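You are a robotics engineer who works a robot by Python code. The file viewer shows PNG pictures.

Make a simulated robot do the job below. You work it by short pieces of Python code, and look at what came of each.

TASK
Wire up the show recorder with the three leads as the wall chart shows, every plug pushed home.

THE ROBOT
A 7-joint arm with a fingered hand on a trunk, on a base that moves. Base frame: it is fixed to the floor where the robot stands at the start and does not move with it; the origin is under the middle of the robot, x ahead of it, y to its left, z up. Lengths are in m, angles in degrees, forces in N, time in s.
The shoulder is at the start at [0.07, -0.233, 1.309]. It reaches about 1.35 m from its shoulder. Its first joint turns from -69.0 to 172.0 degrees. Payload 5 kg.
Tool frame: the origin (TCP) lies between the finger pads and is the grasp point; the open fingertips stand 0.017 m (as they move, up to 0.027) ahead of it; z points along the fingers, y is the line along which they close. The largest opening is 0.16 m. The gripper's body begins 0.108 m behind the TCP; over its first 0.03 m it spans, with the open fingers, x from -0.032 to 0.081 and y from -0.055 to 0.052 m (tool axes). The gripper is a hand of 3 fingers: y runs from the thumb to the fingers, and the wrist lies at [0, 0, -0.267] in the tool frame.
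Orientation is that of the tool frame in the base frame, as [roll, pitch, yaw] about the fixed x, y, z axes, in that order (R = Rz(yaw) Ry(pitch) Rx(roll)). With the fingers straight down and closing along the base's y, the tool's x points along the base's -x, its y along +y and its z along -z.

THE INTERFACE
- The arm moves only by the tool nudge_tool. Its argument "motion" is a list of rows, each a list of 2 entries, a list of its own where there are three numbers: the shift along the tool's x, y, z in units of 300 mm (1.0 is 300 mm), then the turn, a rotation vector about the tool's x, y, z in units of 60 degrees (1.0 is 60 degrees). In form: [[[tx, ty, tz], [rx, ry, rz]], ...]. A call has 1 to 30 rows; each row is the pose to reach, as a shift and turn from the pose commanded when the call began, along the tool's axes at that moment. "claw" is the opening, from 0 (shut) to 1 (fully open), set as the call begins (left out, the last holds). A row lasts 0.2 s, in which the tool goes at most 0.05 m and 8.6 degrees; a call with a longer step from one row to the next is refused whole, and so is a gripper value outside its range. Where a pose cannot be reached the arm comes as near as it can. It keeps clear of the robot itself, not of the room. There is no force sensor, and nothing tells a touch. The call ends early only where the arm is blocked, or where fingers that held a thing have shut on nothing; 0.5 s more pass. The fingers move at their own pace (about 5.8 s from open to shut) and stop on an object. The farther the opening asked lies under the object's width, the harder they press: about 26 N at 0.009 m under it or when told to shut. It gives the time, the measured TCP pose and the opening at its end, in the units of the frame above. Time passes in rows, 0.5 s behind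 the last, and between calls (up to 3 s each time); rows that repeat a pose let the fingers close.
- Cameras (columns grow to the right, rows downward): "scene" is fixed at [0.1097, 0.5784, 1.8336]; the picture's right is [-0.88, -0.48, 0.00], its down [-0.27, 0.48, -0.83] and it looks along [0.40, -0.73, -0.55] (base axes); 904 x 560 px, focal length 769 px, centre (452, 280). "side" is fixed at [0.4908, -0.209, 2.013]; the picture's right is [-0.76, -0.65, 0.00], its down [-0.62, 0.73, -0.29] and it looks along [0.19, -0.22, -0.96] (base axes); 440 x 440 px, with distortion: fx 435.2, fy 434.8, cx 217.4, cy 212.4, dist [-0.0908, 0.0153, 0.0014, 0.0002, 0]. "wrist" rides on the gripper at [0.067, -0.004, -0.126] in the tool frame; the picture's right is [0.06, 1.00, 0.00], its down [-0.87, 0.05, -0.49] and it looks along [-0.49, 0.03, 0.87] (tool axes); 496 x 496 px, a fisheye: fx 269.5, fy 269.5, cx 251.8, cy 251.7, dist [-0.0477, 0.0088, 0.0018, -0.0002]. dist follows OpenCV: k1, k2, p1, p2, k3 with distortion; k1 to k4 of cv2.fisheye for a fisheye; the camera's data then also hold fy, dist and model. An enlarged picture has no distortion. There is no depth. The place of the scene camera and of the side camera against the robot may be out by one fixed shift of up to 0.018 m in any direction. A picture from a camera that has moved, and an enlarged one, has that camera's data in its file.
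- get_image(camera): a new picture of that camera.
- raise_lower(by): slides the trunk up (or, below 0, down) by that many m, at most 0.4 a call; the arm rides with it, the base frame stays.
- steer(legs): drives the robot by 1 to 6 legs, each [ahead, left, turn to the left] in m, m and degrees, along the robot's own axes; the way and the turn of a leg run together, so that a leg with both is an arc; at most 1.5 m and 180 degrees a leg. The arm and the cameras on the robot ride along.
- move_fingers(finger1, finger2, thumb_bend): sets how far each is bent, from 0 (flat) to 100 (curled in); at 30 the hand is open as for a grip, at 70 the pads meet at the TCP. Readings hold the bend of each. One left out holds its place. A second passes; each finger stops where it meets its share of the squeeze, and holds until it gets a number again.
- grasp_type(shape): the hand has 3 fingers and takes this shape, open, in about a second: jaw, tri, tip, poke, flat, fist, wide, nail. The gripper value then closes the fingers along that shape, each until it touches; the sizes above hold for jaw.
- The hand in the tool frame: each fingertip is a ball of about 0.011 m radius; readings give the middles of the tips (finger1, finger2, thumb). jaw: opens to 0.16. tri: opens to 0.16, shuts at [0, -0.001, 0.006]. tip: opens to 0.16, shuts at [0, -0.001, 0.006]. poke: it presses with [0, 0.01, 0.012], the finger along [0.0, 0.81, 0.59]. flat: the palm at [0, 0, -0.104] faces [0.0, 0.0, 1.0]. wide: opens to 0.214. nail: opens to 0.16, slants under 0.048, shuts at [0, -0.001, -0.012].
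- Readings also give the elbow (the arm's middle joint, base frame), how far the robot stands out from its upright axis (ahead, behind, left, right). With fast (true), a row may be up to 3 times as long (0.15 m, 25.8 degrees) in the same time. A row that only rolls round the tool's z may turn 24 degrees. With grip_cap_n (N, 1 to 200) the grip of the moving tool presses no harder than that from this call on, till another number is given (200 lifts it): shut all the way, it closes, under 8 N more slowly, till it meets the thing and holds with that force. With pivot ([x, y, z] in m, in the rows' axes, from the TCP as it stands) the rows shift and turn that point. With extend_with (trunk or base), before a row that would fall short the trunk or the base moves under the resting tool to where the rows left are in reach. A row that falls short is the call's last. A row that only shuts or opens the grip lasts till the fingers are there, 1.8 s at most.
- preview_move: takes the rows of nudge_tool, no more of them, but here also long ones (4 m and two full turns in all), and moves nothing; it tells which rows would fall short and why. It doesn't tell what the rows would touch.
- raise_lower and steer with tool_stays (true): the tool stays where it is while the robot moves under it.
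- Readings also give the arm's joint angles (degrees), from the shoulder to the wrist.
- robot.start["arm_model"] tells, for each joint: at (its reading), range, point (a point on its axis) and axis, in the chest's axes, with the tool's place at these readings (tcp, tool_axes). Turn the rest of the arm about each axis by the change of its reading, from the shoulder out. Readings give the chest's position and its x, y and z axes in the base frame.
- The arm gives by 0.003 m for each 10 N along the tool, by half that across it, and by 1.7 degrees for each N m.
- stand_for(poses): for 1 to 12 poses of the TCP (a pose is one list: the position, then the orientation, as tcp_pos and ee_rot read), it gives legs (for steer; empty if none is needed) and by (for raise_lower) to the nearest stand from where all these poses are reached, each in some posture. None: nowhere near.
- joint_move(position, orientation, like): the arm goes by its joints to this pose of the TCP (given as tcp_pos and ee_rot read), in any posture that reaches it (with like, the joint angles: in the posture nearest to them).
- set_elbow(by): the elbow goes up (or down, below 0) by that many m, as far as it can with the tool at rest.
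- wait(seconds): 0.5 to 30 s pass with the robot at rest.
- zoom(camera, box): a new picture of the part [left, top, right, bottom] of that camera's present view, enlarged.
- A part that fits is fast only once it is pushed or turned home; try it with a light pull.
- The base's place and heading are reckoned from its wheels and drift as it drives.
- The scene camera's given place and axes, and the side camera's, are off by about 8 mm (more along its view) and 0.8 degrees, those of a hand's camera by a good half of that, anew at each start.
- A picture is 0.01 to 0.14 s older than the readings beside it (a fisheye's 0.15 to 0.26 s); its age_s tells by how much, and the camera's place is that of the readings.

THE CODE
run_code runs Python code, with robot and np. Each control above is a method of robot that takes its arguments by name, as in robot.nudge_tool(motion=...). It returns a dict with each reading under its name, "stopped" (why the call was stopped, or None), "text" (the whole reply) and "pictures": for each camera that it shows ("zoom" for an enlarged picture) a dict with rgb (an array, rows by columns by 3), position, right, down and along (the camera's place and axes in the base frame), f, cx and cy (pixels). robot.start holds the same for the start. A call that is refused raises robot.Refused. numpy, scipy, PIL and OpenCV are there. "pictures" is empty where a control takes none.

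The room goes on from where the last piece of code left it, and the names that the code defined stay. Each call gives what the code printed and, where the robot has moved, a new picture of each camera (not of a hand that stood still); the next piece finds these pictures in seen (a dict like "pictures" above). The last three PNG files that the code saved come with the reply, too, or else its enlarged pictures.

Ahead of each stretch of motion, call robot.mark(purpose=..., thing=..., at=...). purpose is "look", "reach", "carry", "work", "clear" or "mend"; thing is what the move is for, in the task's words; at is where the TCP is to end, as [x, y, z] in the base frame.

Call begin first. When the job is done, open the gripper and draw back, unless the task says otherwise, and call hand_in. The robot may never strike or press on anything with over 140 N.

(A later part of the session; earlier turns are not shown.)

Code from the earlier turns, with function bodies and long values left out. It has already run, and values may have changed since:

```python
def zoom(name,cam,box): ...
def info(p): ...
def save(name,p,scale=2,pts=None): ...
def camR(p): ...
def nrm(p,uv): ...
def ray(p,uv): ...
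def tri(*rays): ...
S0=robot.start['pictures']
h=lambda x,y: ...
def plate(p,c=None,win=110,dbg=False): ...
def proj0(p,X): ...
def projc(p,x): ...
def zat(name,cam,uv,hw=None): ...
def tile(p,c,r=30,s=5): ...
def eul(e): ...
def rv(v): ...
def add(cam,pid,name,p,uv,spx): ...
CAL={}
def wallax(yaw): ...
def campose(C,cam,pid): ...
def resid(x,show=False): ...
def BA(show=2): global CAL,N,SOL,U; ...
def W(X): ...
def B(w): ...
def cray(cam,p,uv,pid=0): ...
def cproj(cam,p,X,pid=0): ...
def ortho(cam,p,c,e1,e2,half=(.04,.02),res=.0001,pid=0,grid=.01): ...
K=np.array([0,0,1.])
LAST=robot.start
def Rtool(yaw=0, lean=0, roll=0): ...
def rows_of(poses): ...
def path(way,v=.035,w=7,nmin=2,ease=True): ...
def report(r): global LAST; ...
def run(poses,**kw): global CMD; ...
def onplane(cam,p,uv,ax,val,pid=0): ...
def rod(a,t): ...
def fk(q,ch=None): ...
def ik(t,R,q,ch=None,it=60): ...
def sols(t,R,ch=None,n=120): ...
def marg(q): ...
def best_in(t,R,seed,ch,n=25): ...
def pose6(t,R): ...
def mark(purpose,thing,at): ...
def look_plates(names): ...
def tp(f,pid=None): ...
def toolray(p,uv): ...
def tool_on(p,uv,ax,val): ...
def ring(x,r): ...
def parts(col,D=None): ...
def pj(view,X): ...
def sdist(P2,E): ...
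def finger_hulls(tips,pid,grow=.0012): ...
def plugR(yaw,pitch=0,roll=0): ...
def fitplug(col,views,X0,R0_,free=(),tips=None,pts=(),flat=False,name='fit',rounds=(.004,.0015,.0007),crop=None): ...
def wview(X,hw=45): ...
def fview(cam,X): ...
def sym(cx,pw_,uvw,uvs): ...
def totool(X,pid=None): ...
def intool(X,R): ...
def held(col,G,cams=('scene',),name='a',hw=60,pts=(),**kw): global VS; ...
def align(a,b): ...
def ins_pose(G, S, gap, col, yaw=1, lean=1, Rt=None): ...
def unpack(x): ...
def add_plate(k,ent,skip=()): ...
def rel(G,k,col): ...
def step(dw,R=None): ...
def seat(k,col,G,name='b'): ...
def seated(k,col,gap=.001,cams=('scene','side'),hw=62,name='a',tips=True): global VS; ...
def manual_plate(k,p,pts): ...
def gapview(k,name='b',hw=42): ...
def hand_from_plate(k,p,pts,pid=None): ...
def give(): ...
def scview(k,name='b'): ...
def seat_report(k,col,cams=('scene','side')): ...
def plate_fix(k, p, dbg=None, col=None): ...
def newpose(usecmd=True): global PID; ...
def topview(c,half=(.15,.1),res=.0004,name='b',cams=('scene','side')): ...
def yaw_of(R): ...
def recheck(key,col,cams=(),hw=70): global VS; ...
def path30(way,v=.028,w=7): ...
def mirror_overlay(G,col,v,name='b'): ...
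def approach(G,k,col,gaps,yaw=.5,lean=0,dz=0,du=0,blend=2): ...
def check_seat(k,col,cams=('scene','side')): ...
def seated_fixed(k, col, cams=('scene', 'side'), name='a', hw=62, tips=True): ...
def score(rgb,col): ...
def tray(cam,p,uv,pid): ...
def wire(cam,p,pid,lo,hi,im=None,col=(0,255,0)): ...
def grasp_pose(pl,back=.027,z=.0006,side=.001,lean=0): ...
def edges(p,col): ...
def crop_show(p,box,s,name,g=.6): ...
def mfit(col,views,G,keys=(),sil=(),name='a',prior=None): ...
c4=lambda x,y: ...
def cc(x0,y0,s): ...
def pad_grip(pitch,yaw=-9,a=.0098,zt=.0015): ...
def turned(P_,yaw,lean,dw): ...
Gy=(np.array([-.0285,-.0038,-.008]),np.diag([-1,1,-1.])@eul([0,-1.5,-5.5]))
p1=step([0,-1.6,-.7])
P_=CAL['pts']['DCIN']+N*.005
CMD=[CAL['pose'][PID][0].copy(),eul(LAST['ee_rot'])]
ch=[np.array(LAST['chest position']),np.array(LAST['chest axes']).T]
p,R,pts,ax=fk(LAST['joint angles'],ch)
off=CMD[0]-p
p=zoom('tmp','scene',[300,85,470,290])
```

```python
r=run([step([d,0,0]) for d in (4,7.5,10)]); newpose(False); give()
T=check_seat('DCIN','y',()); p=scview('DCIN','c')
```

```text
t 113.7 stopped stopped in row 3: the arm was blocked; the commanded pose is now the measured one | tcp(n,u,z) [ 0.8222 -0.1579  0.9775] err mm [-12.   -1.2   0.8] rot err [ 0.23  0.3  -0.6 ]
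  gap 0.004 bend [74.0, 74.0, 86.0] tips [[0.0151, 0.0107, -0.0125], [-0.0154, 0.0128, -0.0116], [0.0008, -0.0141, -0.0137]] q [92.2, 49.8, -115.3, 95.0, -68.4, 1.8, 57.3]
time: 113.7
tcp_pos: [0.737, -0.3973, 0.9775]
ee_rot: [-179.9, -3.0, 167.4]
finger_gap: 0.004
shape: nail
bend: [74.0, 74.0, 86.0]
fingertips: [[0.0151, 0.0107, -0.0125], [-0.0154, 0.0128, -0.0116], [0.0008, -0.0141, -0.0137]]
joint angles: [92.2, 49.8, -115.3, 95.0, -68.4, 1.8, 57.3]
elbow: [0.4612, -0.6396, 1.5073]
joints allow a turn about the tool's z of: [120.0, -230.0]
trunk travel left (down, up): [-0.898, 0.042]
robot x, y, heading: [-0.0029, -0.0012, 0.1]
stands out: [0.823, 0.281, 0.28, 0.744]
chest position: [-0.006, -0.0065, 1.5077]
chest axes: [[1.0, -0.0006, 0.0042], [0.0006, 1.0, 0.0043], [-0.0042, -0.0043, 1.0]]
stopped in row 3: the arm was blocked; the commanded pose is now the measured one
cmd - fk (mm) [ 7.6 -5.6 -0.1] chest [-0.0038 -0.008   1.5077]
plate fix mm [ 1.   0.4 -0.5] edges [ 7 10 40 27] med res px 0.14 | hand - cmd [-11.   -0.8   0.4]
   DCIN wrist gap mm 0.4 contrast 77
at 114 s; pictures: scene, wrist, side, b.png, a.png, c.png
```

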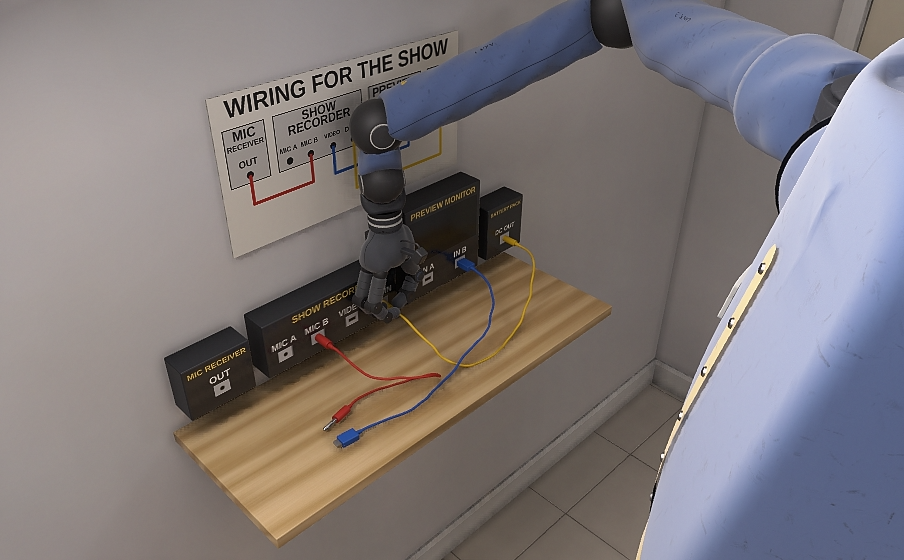

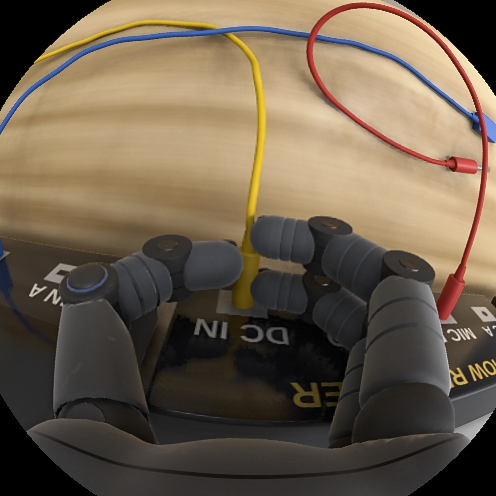

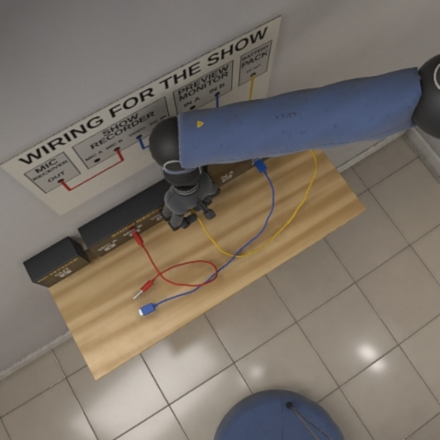

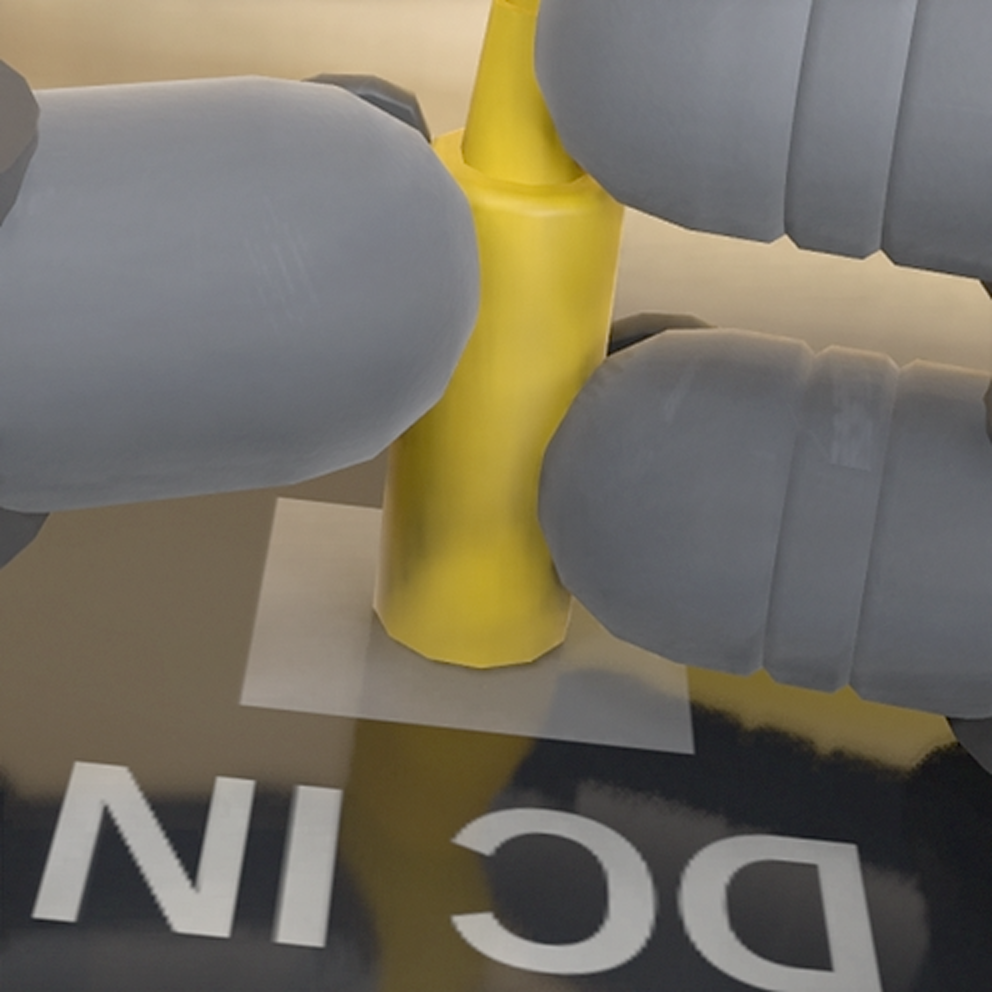

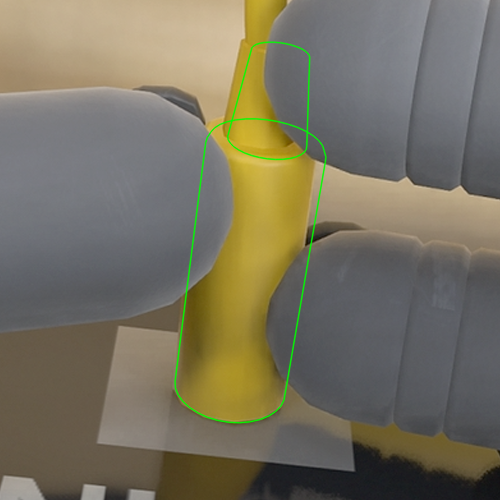

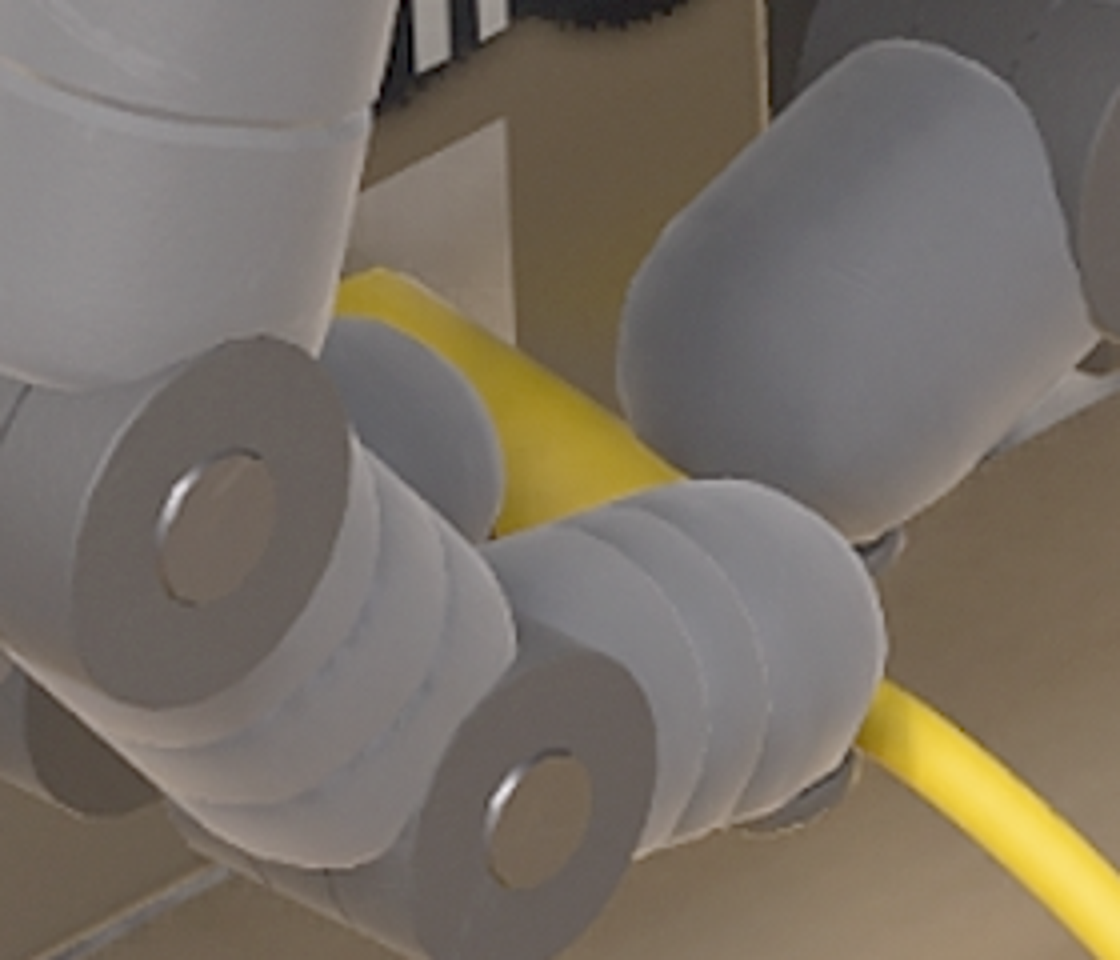

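```python
CMD=[CAL['pose'][PID][0].copy(),eul(LAST['ee_rot'])]
r=robot.get_image(camera='scene'); print(r['text'])
save('a',r['pictures']['scene'],1)
```

```text
taken
at 114 s; pictures: a.png
```

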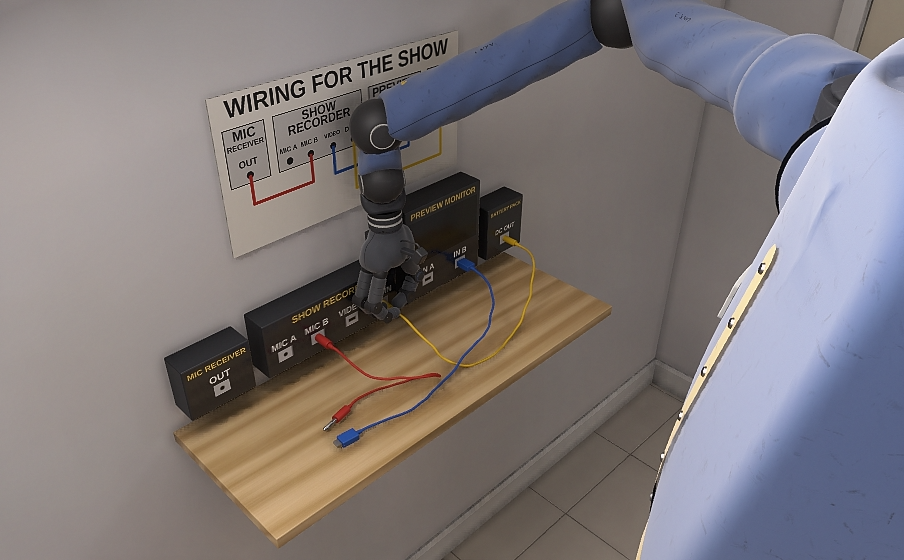

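```python
P_=CMD[0].copy()
mark('mend','ease the arm off at DC IN',CMD[0]-N*.005)
r=run([turned(P_,0,1,[-1,0,0]),turned(P_,0,2.8,[-3,.5,0]),turned(P_,0,4.5,[-5,1,-1])],claw=.12); newpose(False); give()
v=gapview('DCIN',name='b',hw=55); plate_fix('DCIN',v[1])
T=seated_fixed('DCIN','y',cams=('scene','side'),name='c'); X,R=seated('DCIN','y',.0003); G1=intool(X,R)
```

```text
t 115.4 stopped None | tcp(n,u,z) [ 0.8224 -0.1561  0.9735] err mm [ 4.1  0.4 -2.5] rot err [ 0.02 -0.12 -0.1 ]
  gap 0.0188 bend [71.0, 71.0, 55.0] tips [[0.0152, 0.0202, -0.012], [-0.0148, 0.0203, -0.0122], [0.0003, -0.0213, -0.0133]] q [92.4, 52.1, -115.1, 100.4, -66.6, -4.5, 59.9]
cmd - fk (mm) [ 1.5 -5.  -3.8] chest [ 0.009  -0.0047  1.5076]
plate fix mm [-0.6  0.7 -0. ] edges [36 18 40 39] med res px 0.09 | hand - cmd [ 3.6  1.1 -2.6]
   DCIN wrist gap mm 1.0 contrast 76
   DCIN scene gap mm -2.0 contrast 15
   DCIN side gap mm 8.9 contrast 25
a front [ 0.8513 -0.1561  0.9843] yaw -1.5 pitch-up 3.8 roll 0.1 {} n [717, 231, 64] rms [0.22, 0.12, 0.23]
front - socket mm [-0.8  0.3 -0.5]
plug front in tool [-0.0296 -0.0034 -0.01  ] axis [-0.9929 -0.1125 -0.0382] yaw to fingers -6.5, pitch down -2.2
at 115 s; pictures: scene, wrist, side, b.png, c.png, a.png
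```

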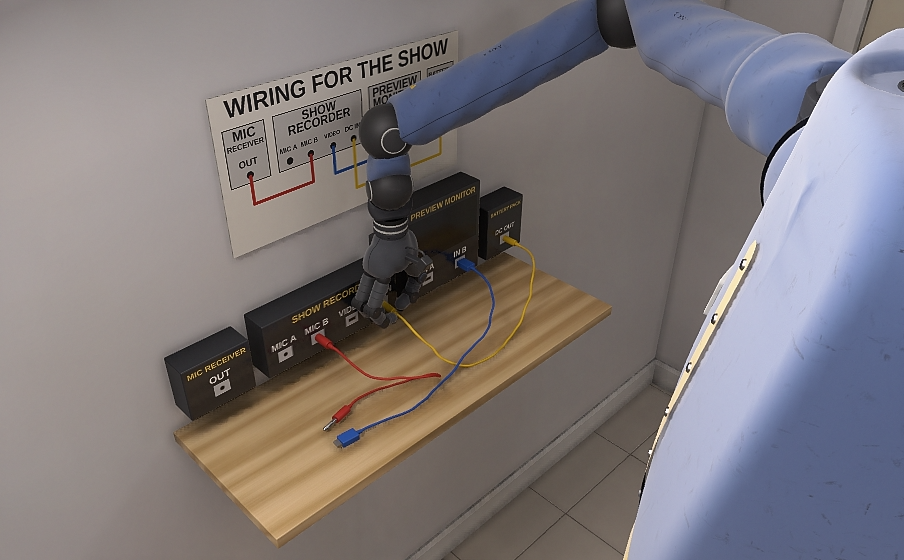

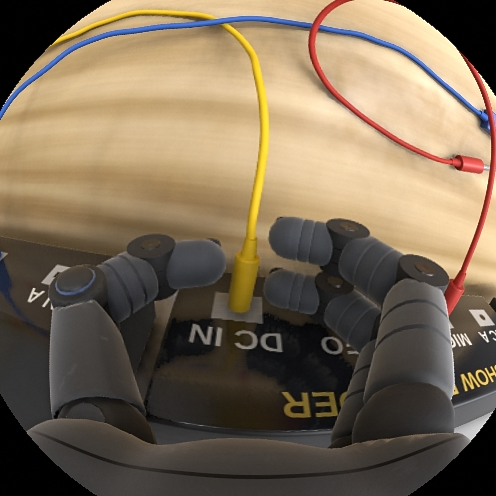

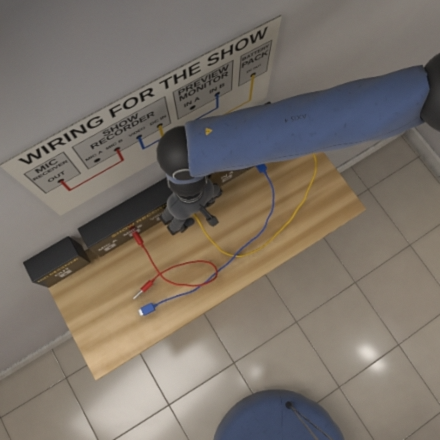

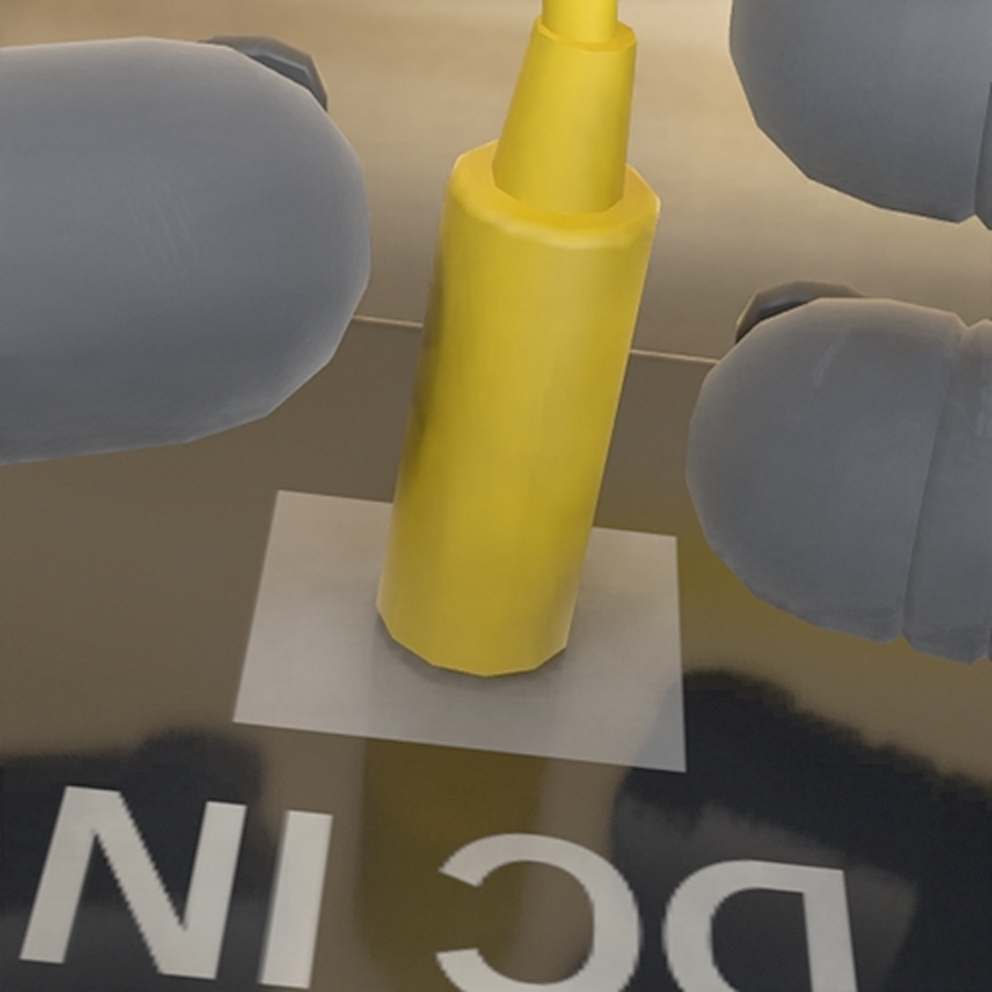

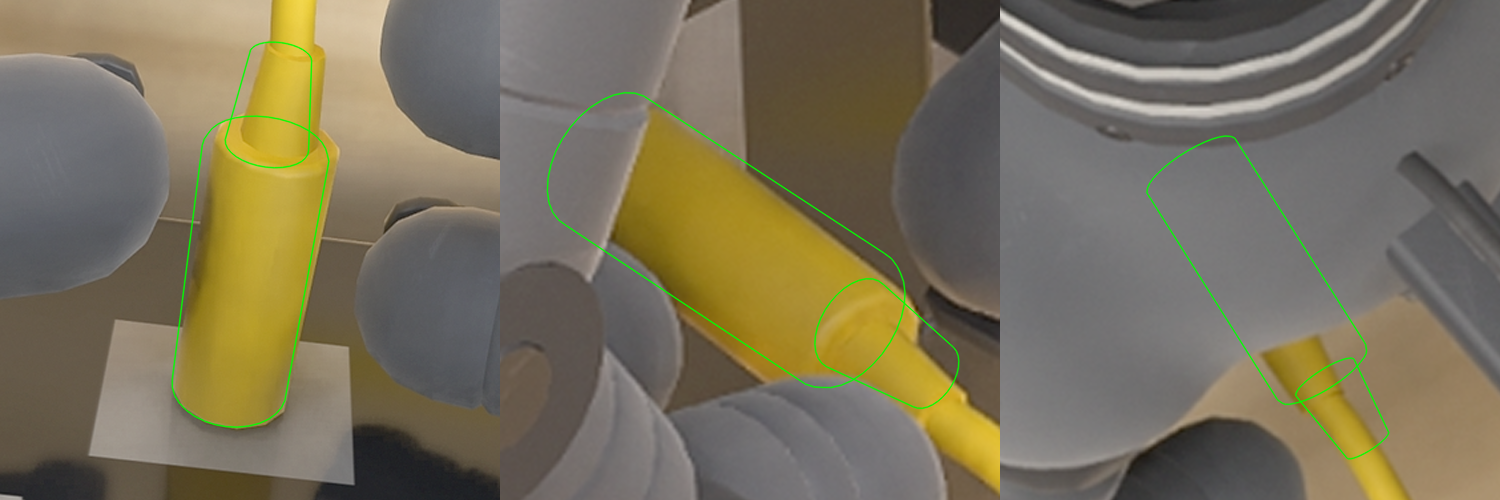

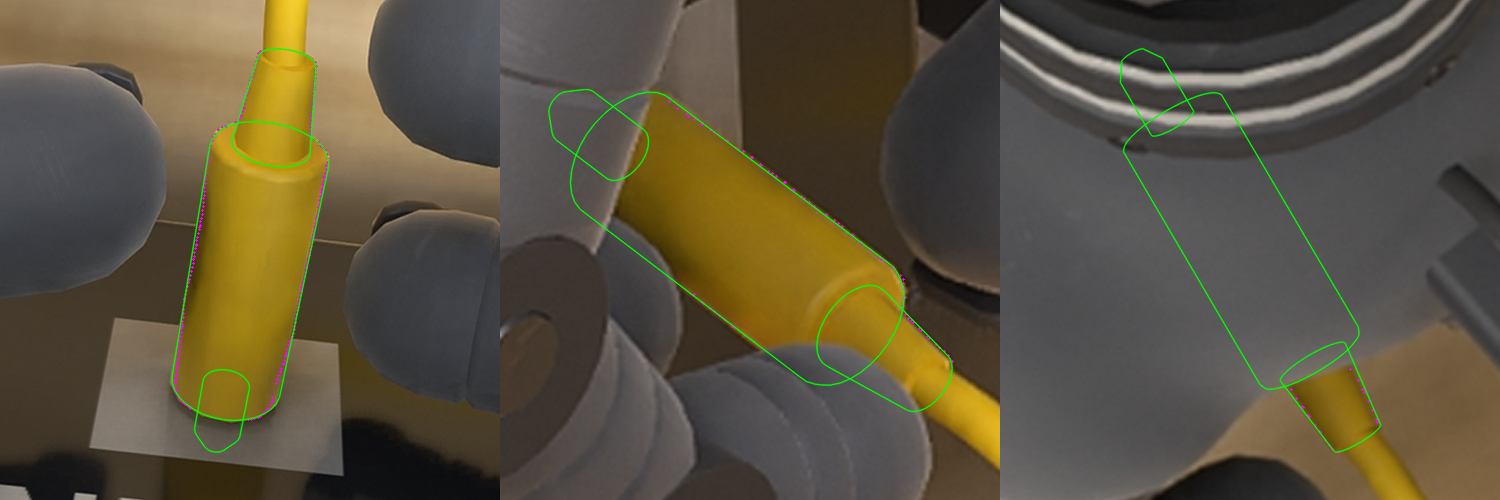

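```python
import inspect
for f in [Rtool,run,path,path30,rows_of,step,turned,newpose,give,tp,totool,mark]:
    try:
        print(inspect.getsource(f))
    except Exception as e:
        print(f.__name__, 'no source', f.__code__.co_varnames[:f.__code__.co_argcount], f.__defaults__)
print(CMD, PID, CAL['pose'][PID])
print(LAST['text'] if 'text' in LAST else LAST.keys())
for c in ['scene','side','wrist']:
    p=robot.get_image(camera=c)['pictures'][c]
    save('now_'+c,p,2 if c!='scene' else 1.5)
```

```text
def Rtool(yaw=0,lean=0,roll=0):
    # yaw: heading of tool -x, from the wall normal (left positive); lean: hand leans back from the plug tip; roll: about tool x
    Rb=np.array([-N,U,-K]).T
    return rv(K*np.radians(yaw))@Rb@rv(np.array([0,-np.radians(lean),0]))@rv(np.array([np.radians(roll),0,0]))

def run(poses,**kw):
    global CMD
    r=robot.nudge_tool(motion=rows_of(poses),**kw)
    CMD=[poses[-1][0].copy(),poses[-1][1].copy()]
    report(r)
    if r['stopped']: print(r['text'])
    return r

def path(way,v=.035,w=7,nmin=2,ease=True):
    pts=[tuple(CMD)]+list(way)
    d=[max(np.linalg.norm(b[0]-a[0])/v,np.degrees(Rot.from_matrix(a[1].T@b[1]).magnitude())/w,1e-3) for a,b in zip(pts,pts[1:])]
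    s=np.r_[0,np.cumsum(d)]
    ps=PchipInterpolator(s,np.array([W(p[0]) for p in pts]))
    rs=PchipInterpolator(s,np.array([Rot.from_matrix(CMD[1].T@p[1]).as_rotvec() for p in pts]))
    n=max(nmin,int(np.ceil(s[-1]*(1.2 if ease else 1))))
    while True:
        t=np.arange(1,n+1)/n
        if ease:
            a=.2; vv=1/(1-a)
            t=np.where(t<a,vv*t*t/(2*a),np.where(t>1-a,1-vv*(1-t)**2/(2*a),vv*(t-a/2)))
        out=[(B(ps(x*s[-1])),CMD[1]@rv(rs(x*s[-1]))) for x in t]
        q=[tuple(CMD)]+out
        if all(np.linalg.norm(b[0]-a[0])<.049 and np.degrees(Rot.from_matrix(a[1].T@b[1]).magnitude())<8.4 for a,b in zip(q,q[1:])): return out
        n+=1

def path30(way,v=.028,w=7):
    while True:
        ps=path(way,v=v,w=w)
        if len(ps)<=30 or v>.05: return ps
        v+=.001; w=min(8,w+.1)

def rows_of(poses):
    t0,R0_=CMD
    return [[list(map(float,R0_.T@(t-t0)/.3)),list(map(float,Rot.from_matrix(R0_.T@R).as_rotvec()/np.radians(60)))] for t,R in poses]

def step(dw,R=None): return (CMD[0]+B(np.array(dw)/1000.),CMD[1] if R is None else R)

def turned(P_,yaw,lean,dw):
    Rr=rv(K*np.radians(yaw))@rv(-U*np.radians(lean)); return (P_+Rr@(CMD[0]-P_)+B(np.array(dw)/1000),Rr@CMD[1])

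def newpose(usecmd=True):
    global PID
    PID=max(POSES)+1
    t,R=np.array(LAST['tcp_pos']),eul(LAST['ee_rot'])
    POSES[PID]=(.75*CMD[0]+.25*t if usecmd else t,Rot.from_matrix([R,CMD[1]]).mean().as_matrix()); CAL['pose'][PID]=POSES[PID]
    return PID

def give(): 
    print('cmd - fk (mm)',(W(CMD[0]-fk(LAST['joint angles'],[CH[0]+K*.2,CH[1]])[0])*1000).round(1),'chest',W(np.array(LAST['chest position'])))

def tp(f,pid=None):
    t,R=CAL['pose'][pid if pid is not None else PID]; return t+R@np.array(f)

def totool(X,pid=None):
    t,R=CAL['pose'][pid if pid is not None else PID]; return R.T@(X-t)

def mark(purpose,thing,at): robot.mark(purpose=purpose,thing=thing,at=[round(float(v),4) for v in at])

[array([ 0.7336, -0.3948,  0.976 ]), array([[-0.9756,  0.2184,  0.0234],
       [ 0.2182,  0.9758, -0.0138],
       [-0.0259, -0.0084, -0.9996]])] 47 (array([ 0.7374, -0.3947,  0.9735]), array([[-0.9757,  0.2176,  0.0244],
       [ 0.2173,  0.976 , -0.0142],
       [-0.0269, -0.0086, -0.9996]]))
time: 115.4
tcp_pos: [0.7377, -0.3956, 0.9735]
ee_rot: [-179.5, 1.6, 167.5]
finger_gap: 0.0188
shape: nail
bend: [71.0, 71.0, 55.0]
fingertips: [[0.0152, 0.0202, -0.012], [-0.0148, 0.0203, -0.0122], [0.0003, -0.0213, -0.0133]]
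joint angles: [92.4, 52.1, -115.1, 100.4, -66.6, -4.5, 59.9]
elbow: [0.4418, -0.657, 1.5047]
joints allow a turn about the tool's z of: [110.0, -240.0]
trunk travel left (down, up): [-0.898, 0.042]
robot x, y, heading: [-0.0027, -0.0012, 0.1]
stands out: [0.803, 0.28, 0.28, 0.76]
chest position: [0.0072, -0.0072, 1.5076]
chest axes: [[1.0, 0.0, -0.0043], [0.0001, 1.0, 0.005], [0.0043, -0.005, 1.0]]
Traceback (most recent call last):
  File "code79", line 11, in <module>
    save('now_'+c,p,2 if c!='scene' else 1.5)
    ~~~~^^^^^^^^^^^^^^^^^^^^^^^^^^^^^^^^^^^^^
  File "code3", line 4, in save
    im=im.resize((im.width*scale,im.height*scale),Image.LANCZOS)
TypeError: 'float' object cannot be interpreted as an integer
at 115 s; pictures: none, as the robot has not moved
```

```python
for c in ['scene','side','wrist']:
    p=robot.get_image(camera=c)['pictures'][c]
    save('now_'+c,p,2)
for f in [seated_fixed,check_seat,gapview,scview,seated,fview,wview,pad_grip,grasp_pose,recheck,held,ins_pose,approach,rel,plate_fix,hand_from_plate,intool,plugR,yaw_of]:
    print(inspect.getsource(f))
```

```text
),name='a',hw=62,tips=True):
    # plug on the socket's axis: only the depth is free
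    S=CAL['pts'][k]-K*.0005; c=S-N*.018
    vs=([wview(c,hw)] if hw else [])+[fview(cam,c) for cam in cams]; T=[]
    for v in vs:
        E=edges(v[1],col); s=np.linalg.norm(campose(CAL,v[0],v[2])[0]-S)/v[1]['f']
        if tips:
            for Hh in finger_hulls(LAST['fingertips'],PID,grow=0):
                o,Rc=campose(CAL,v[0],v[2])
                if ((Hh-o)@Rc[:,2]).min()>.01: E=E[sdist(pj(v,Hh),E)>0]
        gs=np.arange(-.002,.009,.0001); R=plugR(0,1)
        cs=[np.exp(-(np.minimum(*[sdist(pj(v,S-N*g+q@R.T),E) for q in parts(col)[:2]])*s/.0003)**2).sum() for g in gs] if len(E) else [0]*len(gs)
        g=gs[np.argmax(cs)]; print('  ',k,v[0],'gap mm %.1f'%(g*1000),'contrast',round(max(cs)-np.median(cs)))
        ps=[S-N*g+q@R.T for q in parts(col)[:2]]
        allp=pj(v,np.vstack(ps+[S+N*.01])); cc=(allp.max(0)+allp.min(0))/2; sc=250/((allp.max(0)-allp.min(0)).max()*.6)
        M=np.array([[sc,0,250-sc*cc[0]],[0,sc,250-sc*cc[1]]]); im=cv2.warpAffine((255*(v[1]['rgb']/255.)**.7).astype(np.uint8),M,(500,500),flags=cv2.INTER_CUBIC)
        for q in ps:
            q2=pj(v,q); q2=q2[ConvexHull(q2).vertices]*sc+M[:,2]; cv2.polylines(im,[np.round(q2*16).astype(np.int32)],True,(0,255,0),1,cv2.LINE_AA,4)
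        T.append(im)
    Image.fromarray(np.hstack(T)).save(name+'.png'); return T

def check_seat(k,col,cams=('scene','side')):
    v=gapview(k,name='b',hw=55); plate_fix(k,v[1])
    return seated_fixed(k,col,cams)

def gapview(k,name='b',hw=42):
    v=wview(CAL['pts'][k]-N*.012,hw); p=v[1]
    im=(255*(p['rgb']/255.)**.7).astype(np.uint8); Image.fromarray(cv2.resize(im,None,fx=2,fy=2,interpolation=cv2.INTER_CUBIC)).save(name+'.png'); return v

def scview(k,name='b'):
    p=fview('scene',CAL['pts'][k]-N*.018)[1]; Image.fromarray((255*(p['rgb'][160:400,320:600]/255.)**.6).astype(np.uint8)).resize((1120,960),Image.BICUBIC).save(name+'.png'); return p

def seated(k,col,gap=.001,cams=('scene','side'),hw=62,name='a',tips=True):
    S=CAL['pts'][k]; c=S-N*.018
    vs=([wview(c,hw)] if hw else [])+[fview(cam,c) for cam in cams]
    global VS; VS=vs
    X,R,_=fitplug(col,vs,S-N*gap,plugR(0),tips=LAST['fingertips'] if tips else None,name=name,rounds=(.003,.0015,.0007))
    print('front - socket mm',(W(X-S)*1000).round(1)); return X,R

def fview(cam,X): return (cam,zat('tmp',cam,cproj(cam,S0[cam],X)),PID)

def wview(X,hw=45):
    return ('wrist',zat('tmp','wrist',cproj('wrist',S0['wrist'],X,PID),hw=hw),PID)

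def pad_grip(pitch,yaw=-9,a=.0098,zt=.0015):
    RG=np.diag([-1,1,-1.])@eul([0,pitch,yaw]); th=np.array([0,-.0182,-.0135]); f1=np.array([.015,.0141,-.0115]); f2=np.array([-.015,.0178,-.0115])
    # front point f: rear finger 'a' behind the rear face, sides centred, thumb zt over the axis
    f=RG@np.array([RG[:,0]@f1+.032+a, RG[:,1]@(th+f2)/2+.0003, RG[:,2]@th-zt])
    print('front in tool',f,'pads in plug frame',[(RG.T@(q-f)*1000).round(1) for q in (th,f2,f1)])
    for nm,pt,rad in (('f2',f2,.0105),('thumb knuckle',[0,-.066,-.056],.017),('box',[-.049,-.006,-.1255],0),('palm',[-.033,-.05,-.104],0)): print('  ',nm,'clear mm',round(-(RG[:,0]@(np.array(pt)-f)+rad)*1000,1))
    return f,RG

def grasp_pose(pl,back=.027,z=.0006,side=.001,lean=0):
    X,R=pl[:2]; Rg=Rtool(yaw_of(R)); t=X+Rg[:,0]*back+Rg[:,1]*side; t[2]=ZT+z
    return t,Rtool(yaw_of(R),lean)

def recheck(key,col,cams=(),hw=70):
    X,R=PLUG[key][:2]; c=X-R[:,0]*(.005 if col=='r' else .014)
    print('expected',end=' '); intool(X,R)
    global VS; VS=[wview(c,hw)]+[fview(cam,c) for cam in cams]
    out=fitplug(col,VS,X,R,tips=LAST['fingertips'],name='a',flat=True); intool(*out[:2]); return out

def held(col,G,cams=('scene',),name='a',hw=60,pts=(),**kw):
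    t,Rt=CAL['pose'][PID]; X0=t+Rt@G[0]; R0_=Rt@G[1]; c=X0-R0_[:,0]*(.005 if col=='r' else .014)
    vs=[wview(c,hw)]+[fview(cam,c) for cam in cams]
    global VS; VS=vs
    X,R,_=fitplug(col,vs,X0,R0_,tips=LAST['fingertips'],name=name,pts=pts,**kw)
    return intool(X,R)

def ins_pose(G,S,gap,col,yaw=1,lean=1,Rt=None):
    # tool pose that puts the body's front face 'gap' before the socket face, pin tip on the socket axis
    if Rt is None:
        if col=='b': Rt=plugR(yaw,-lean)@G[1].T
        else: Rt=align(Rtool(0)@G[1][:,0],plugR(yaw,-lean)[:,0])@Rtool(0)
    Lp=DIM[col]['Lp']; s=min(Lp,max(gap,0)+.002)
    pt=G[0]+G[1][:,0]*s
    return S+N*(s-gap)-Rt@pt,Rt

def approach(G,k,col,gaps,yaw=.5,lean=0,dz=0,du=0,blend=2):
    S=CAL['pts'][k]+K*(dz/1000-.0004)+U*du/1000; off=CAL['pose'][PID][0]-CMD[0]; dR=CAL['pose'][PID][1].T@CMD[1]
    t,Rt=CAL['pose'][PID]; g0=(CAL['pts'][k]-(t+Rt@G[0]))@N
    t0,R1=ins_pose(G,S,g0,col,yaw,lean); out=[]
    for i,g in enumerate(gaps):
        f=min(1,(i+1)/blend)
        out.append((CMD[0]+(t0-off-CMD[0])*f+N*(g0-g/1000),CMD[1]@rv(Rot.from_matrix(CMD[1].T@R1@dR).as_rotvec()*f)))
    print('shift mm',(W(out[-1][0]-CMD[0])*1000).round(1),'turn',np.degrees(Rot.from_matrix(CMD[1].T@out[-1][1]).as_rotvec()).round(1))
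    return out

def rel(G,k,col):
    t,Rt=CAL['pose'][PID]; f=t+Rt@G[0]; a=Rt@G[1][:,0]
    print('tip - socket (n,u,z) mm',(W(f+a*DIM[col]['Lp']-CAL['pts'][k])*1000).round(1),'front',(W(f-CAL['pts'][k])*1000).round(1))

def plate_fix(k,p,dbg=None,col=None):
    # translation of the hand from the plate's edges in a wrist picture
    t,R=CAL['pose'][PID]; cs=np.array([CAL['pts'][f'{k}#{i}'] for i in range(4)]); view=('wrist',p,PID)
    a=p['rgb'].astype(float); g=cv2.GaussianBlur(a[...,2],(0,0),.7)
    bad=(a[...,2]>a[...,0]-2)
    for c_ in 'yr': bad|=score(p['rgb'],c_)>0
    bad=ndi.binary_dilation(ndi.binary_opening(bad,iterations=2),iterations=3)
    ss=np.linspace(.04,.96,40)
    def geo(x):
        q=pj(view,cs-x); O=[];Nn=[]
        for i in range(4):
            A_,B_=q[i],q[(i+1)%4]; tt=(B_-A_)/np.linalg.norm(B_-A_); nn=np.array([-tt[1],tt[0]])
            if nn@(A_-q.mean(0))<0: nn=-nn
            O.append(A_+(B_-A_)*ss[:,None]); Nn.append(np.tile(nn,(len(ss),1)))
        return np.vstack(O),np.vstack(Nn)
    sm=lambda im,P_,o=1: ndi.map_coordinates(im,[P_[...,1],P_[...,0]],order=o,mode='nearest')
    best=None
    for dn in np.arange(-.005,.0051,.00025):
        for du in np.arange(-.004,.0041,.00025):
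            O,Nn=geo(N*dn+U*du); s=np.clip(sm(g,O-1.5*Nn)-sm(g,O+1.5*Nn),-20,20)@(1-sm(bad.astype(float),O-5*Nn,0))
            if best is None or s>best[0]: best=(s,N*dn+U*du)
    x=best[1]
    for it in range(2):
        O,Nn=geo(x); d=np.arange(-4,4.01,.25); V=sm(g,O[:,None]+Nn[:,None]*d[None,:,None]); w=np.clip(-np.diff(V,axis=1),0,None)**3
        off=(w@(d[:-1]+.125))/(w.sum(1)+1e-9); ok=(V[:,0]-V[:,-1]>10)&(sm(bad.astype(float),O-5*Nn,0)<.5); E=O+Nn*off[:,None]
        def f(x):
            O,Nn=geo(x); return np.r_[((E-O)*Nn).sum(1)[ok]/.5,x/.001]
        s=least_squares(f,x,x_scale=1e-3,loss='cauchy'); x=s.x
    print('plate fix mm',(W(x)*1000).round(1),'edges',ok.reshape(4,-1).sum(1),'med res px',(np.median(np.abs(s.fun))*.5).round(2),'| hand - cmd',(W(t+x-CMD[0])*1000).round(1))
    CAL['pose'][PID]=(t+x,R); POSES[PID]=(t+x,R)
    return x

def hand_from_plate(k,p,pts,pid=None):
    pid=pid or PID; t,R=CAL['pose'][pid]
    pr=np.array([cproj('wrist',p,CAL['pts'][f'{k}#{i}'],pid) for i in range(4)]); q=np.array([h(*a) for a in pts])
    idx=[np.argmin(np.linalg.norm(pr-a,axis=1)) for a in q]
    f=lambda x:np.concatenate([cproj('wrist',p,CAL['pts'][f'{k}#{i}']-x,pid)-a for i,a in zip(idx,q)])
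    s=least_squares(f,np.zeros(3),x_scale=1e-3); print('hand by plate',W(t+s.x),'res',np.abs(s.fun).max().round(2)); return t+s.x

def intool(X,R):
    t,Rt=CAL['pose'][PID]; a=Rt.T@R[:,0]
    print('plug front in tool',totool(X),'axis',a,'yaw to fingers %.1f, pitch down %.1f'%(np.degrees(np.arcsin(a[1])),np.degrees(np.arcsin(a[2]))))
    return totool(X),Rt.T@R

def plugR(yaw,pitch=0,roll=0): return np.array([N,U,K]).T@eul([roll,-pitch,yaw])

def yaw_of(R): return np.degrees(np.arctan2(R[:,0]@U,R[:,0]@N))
at 115 s; pictures: now_scene.png, now_side.png, now_wrist.png
```

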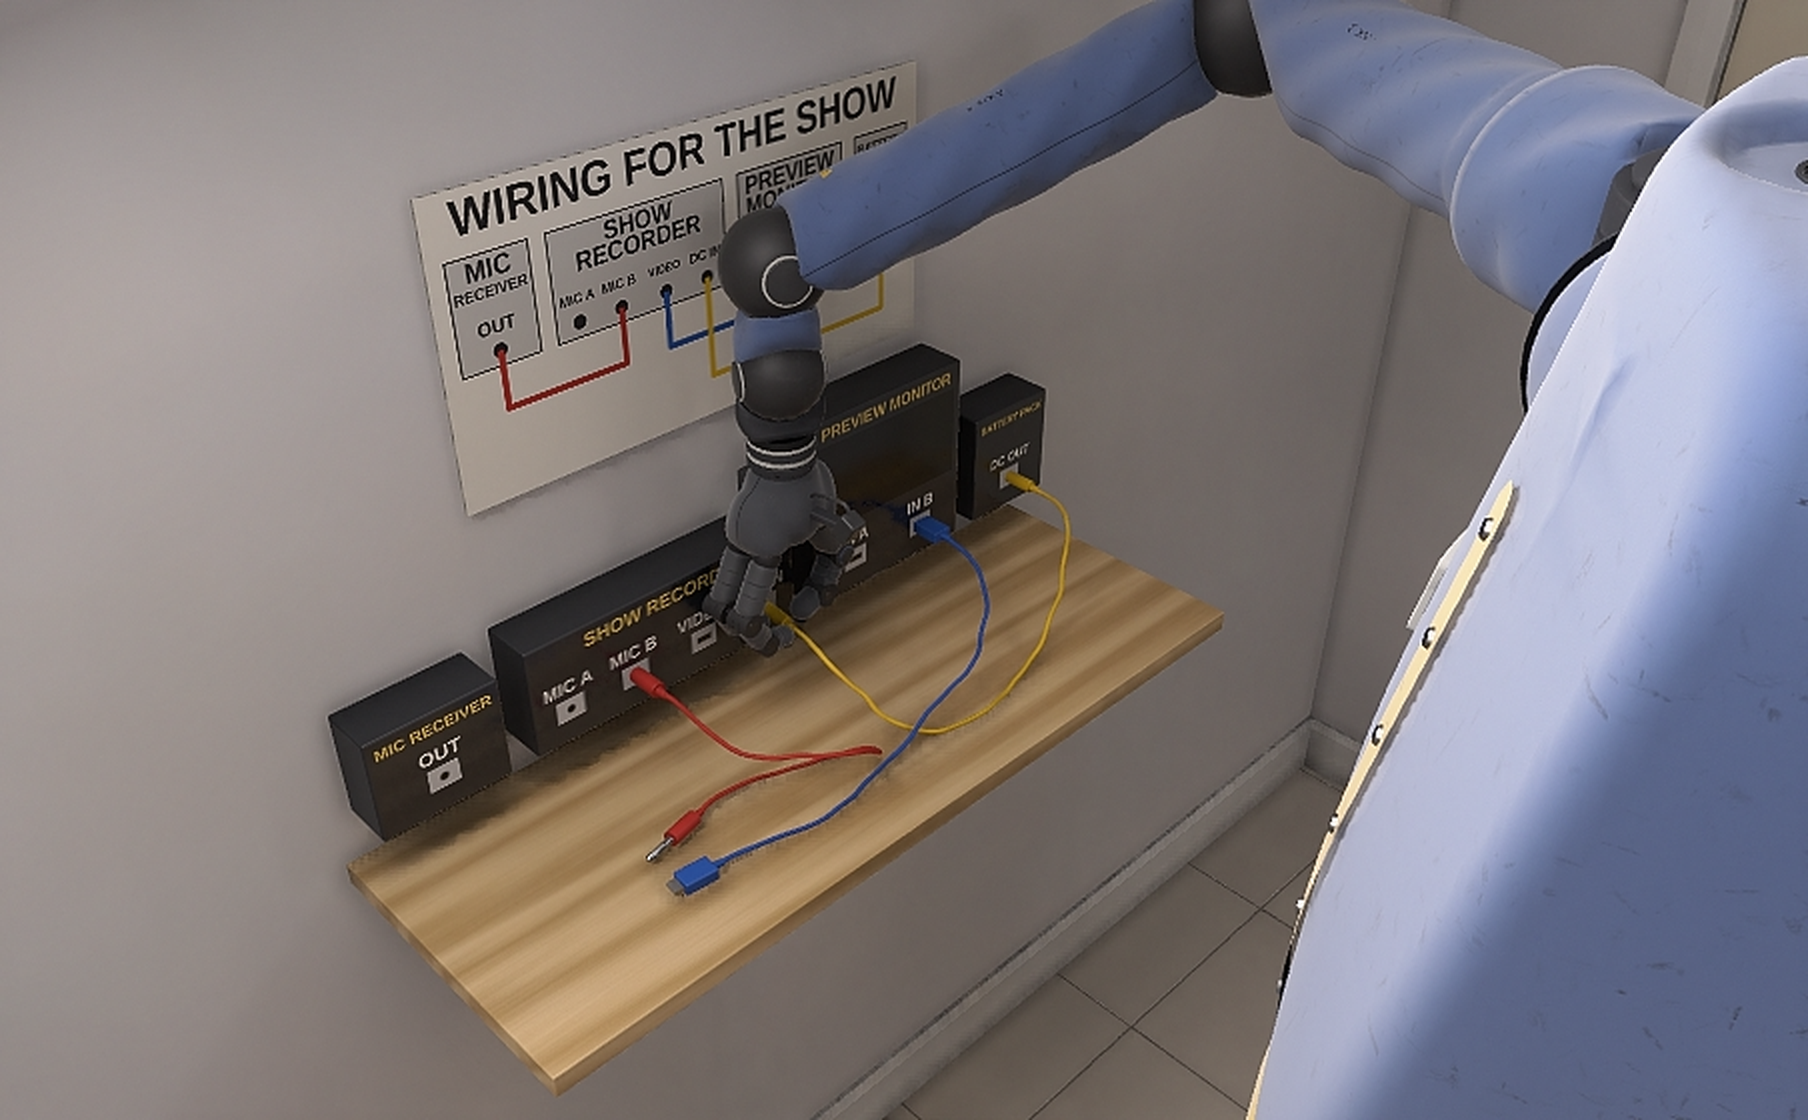

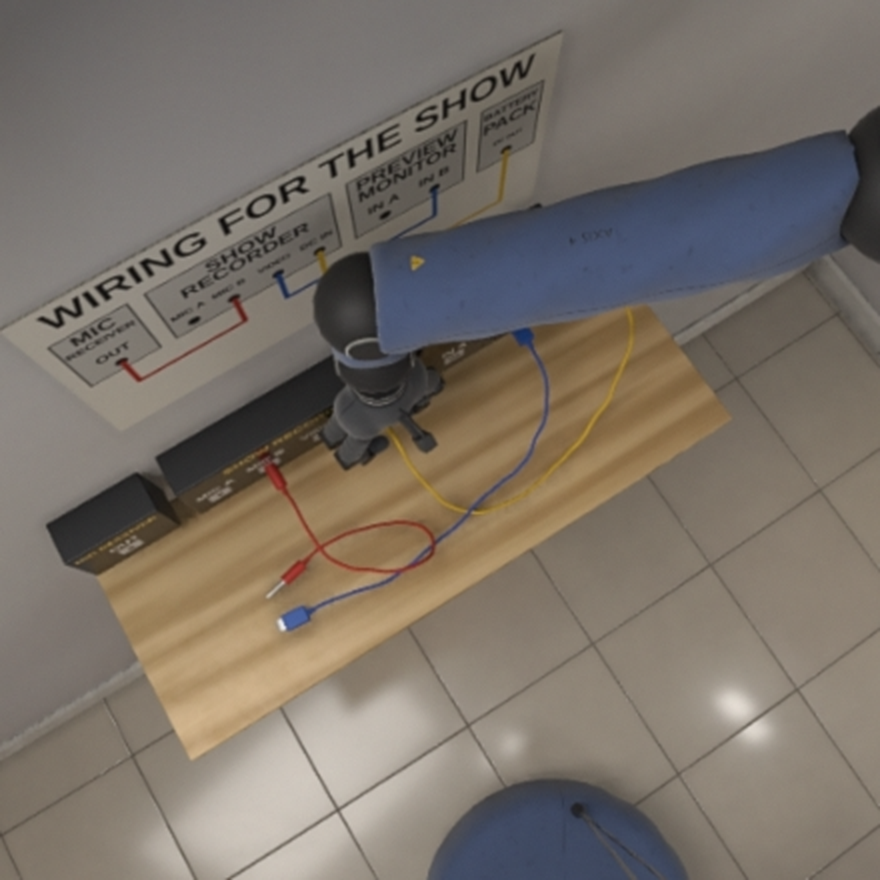

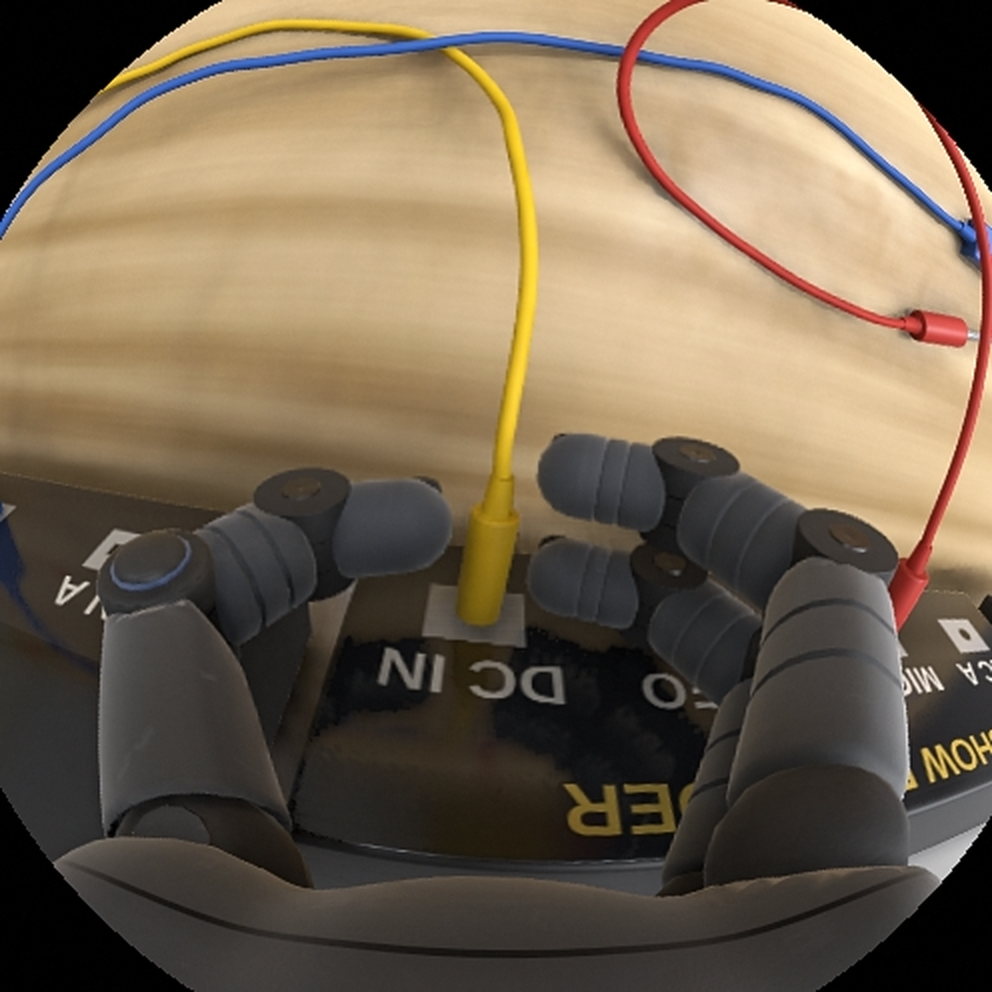

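```python
print('Gy',Gy[0],Gy[1][:,0])
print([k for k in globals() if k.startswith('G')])
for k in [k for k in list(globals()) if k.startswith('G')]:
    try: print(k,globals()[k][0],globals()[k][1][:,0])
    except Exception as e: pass
for pid in range(30,PID+1):
    t,R=CAL['pose'][pid]; print(pid,W(t),'yaw %.1f lean %.1f roll %.1f'%(np.degrees(np.arctan2(-R[:,0]@U,-R[:,0]@N)),np.degrees(np.arcsin(-R[:,0]@K)),np.degrees(np.arcsin(R[:,1]@K))))
v=gapview('DCIN',name='b',hw=55); plate_fix('DCIN',v[1])
X,R=seated('DCIN','y'); G=intool(X,R)
```

```text
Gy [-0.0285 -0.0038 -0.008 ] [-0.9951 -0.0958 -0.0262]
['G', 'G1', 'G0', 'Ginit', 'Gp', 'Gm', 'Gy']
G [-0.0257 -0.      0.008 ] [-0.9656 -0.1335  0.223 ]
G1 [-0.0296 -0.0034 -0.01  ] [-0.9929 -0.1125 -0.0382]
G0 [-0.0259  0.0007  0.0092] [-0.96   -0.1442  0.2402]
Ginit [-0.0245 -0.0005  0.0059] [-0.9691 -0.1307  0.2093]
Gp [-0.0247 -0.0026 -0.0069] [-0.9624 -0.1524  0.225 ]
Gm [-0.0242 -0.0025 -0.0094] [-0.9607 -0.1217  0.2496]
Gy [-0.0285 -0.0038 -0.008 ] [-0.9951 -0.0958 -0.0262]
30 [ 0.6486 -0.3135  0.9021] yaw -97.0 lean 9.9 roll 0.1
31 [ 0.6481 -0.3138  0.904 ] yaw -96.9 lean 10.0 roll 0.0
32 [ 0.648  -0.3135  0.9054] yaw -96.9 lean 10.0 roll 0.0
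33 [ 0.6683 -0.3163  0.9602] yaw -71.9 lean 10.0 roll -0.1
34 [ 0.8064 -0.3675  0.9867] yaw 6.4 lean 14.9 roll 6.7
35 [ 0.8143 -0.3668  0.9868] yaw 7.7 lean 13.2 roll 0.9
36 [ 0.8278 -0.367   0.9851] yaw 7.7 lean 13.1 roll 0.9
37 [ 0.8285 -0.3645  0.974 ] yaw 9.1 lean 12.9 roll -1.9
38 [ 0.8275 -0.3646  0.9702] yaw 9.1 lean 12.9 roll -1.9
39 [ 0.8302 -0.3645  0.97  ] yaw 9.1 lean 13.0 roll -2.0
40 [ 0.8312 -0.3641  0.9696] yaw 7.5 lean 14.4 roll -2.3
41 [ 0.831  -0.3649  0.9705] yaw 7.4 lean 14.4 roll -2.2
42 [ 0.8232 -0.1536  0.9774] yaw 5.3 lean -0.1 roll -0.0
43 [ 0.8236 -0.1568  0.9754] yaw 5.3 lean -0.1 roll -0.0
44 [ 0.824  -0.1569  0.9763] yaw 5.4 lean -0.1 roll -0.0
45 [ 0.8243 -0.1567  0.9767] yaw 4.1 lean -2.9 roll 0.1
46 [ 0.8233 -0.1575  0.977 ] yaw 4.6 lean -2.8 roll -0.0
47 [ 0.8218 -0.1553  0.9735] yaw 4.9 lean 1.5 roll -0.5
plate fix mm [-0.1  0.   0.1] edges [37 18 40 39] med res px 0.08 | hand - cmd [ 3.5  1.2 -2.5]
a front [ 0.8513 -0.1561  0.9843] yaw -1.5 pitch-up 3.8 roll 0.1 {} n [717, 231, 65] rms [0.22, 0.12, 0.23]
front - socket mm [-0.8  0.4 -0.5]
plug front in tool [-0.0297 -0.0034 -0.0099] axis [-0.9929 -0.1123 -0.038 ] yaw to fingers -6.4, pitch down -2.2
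at 115 s; pictures: b.png, a.png
```

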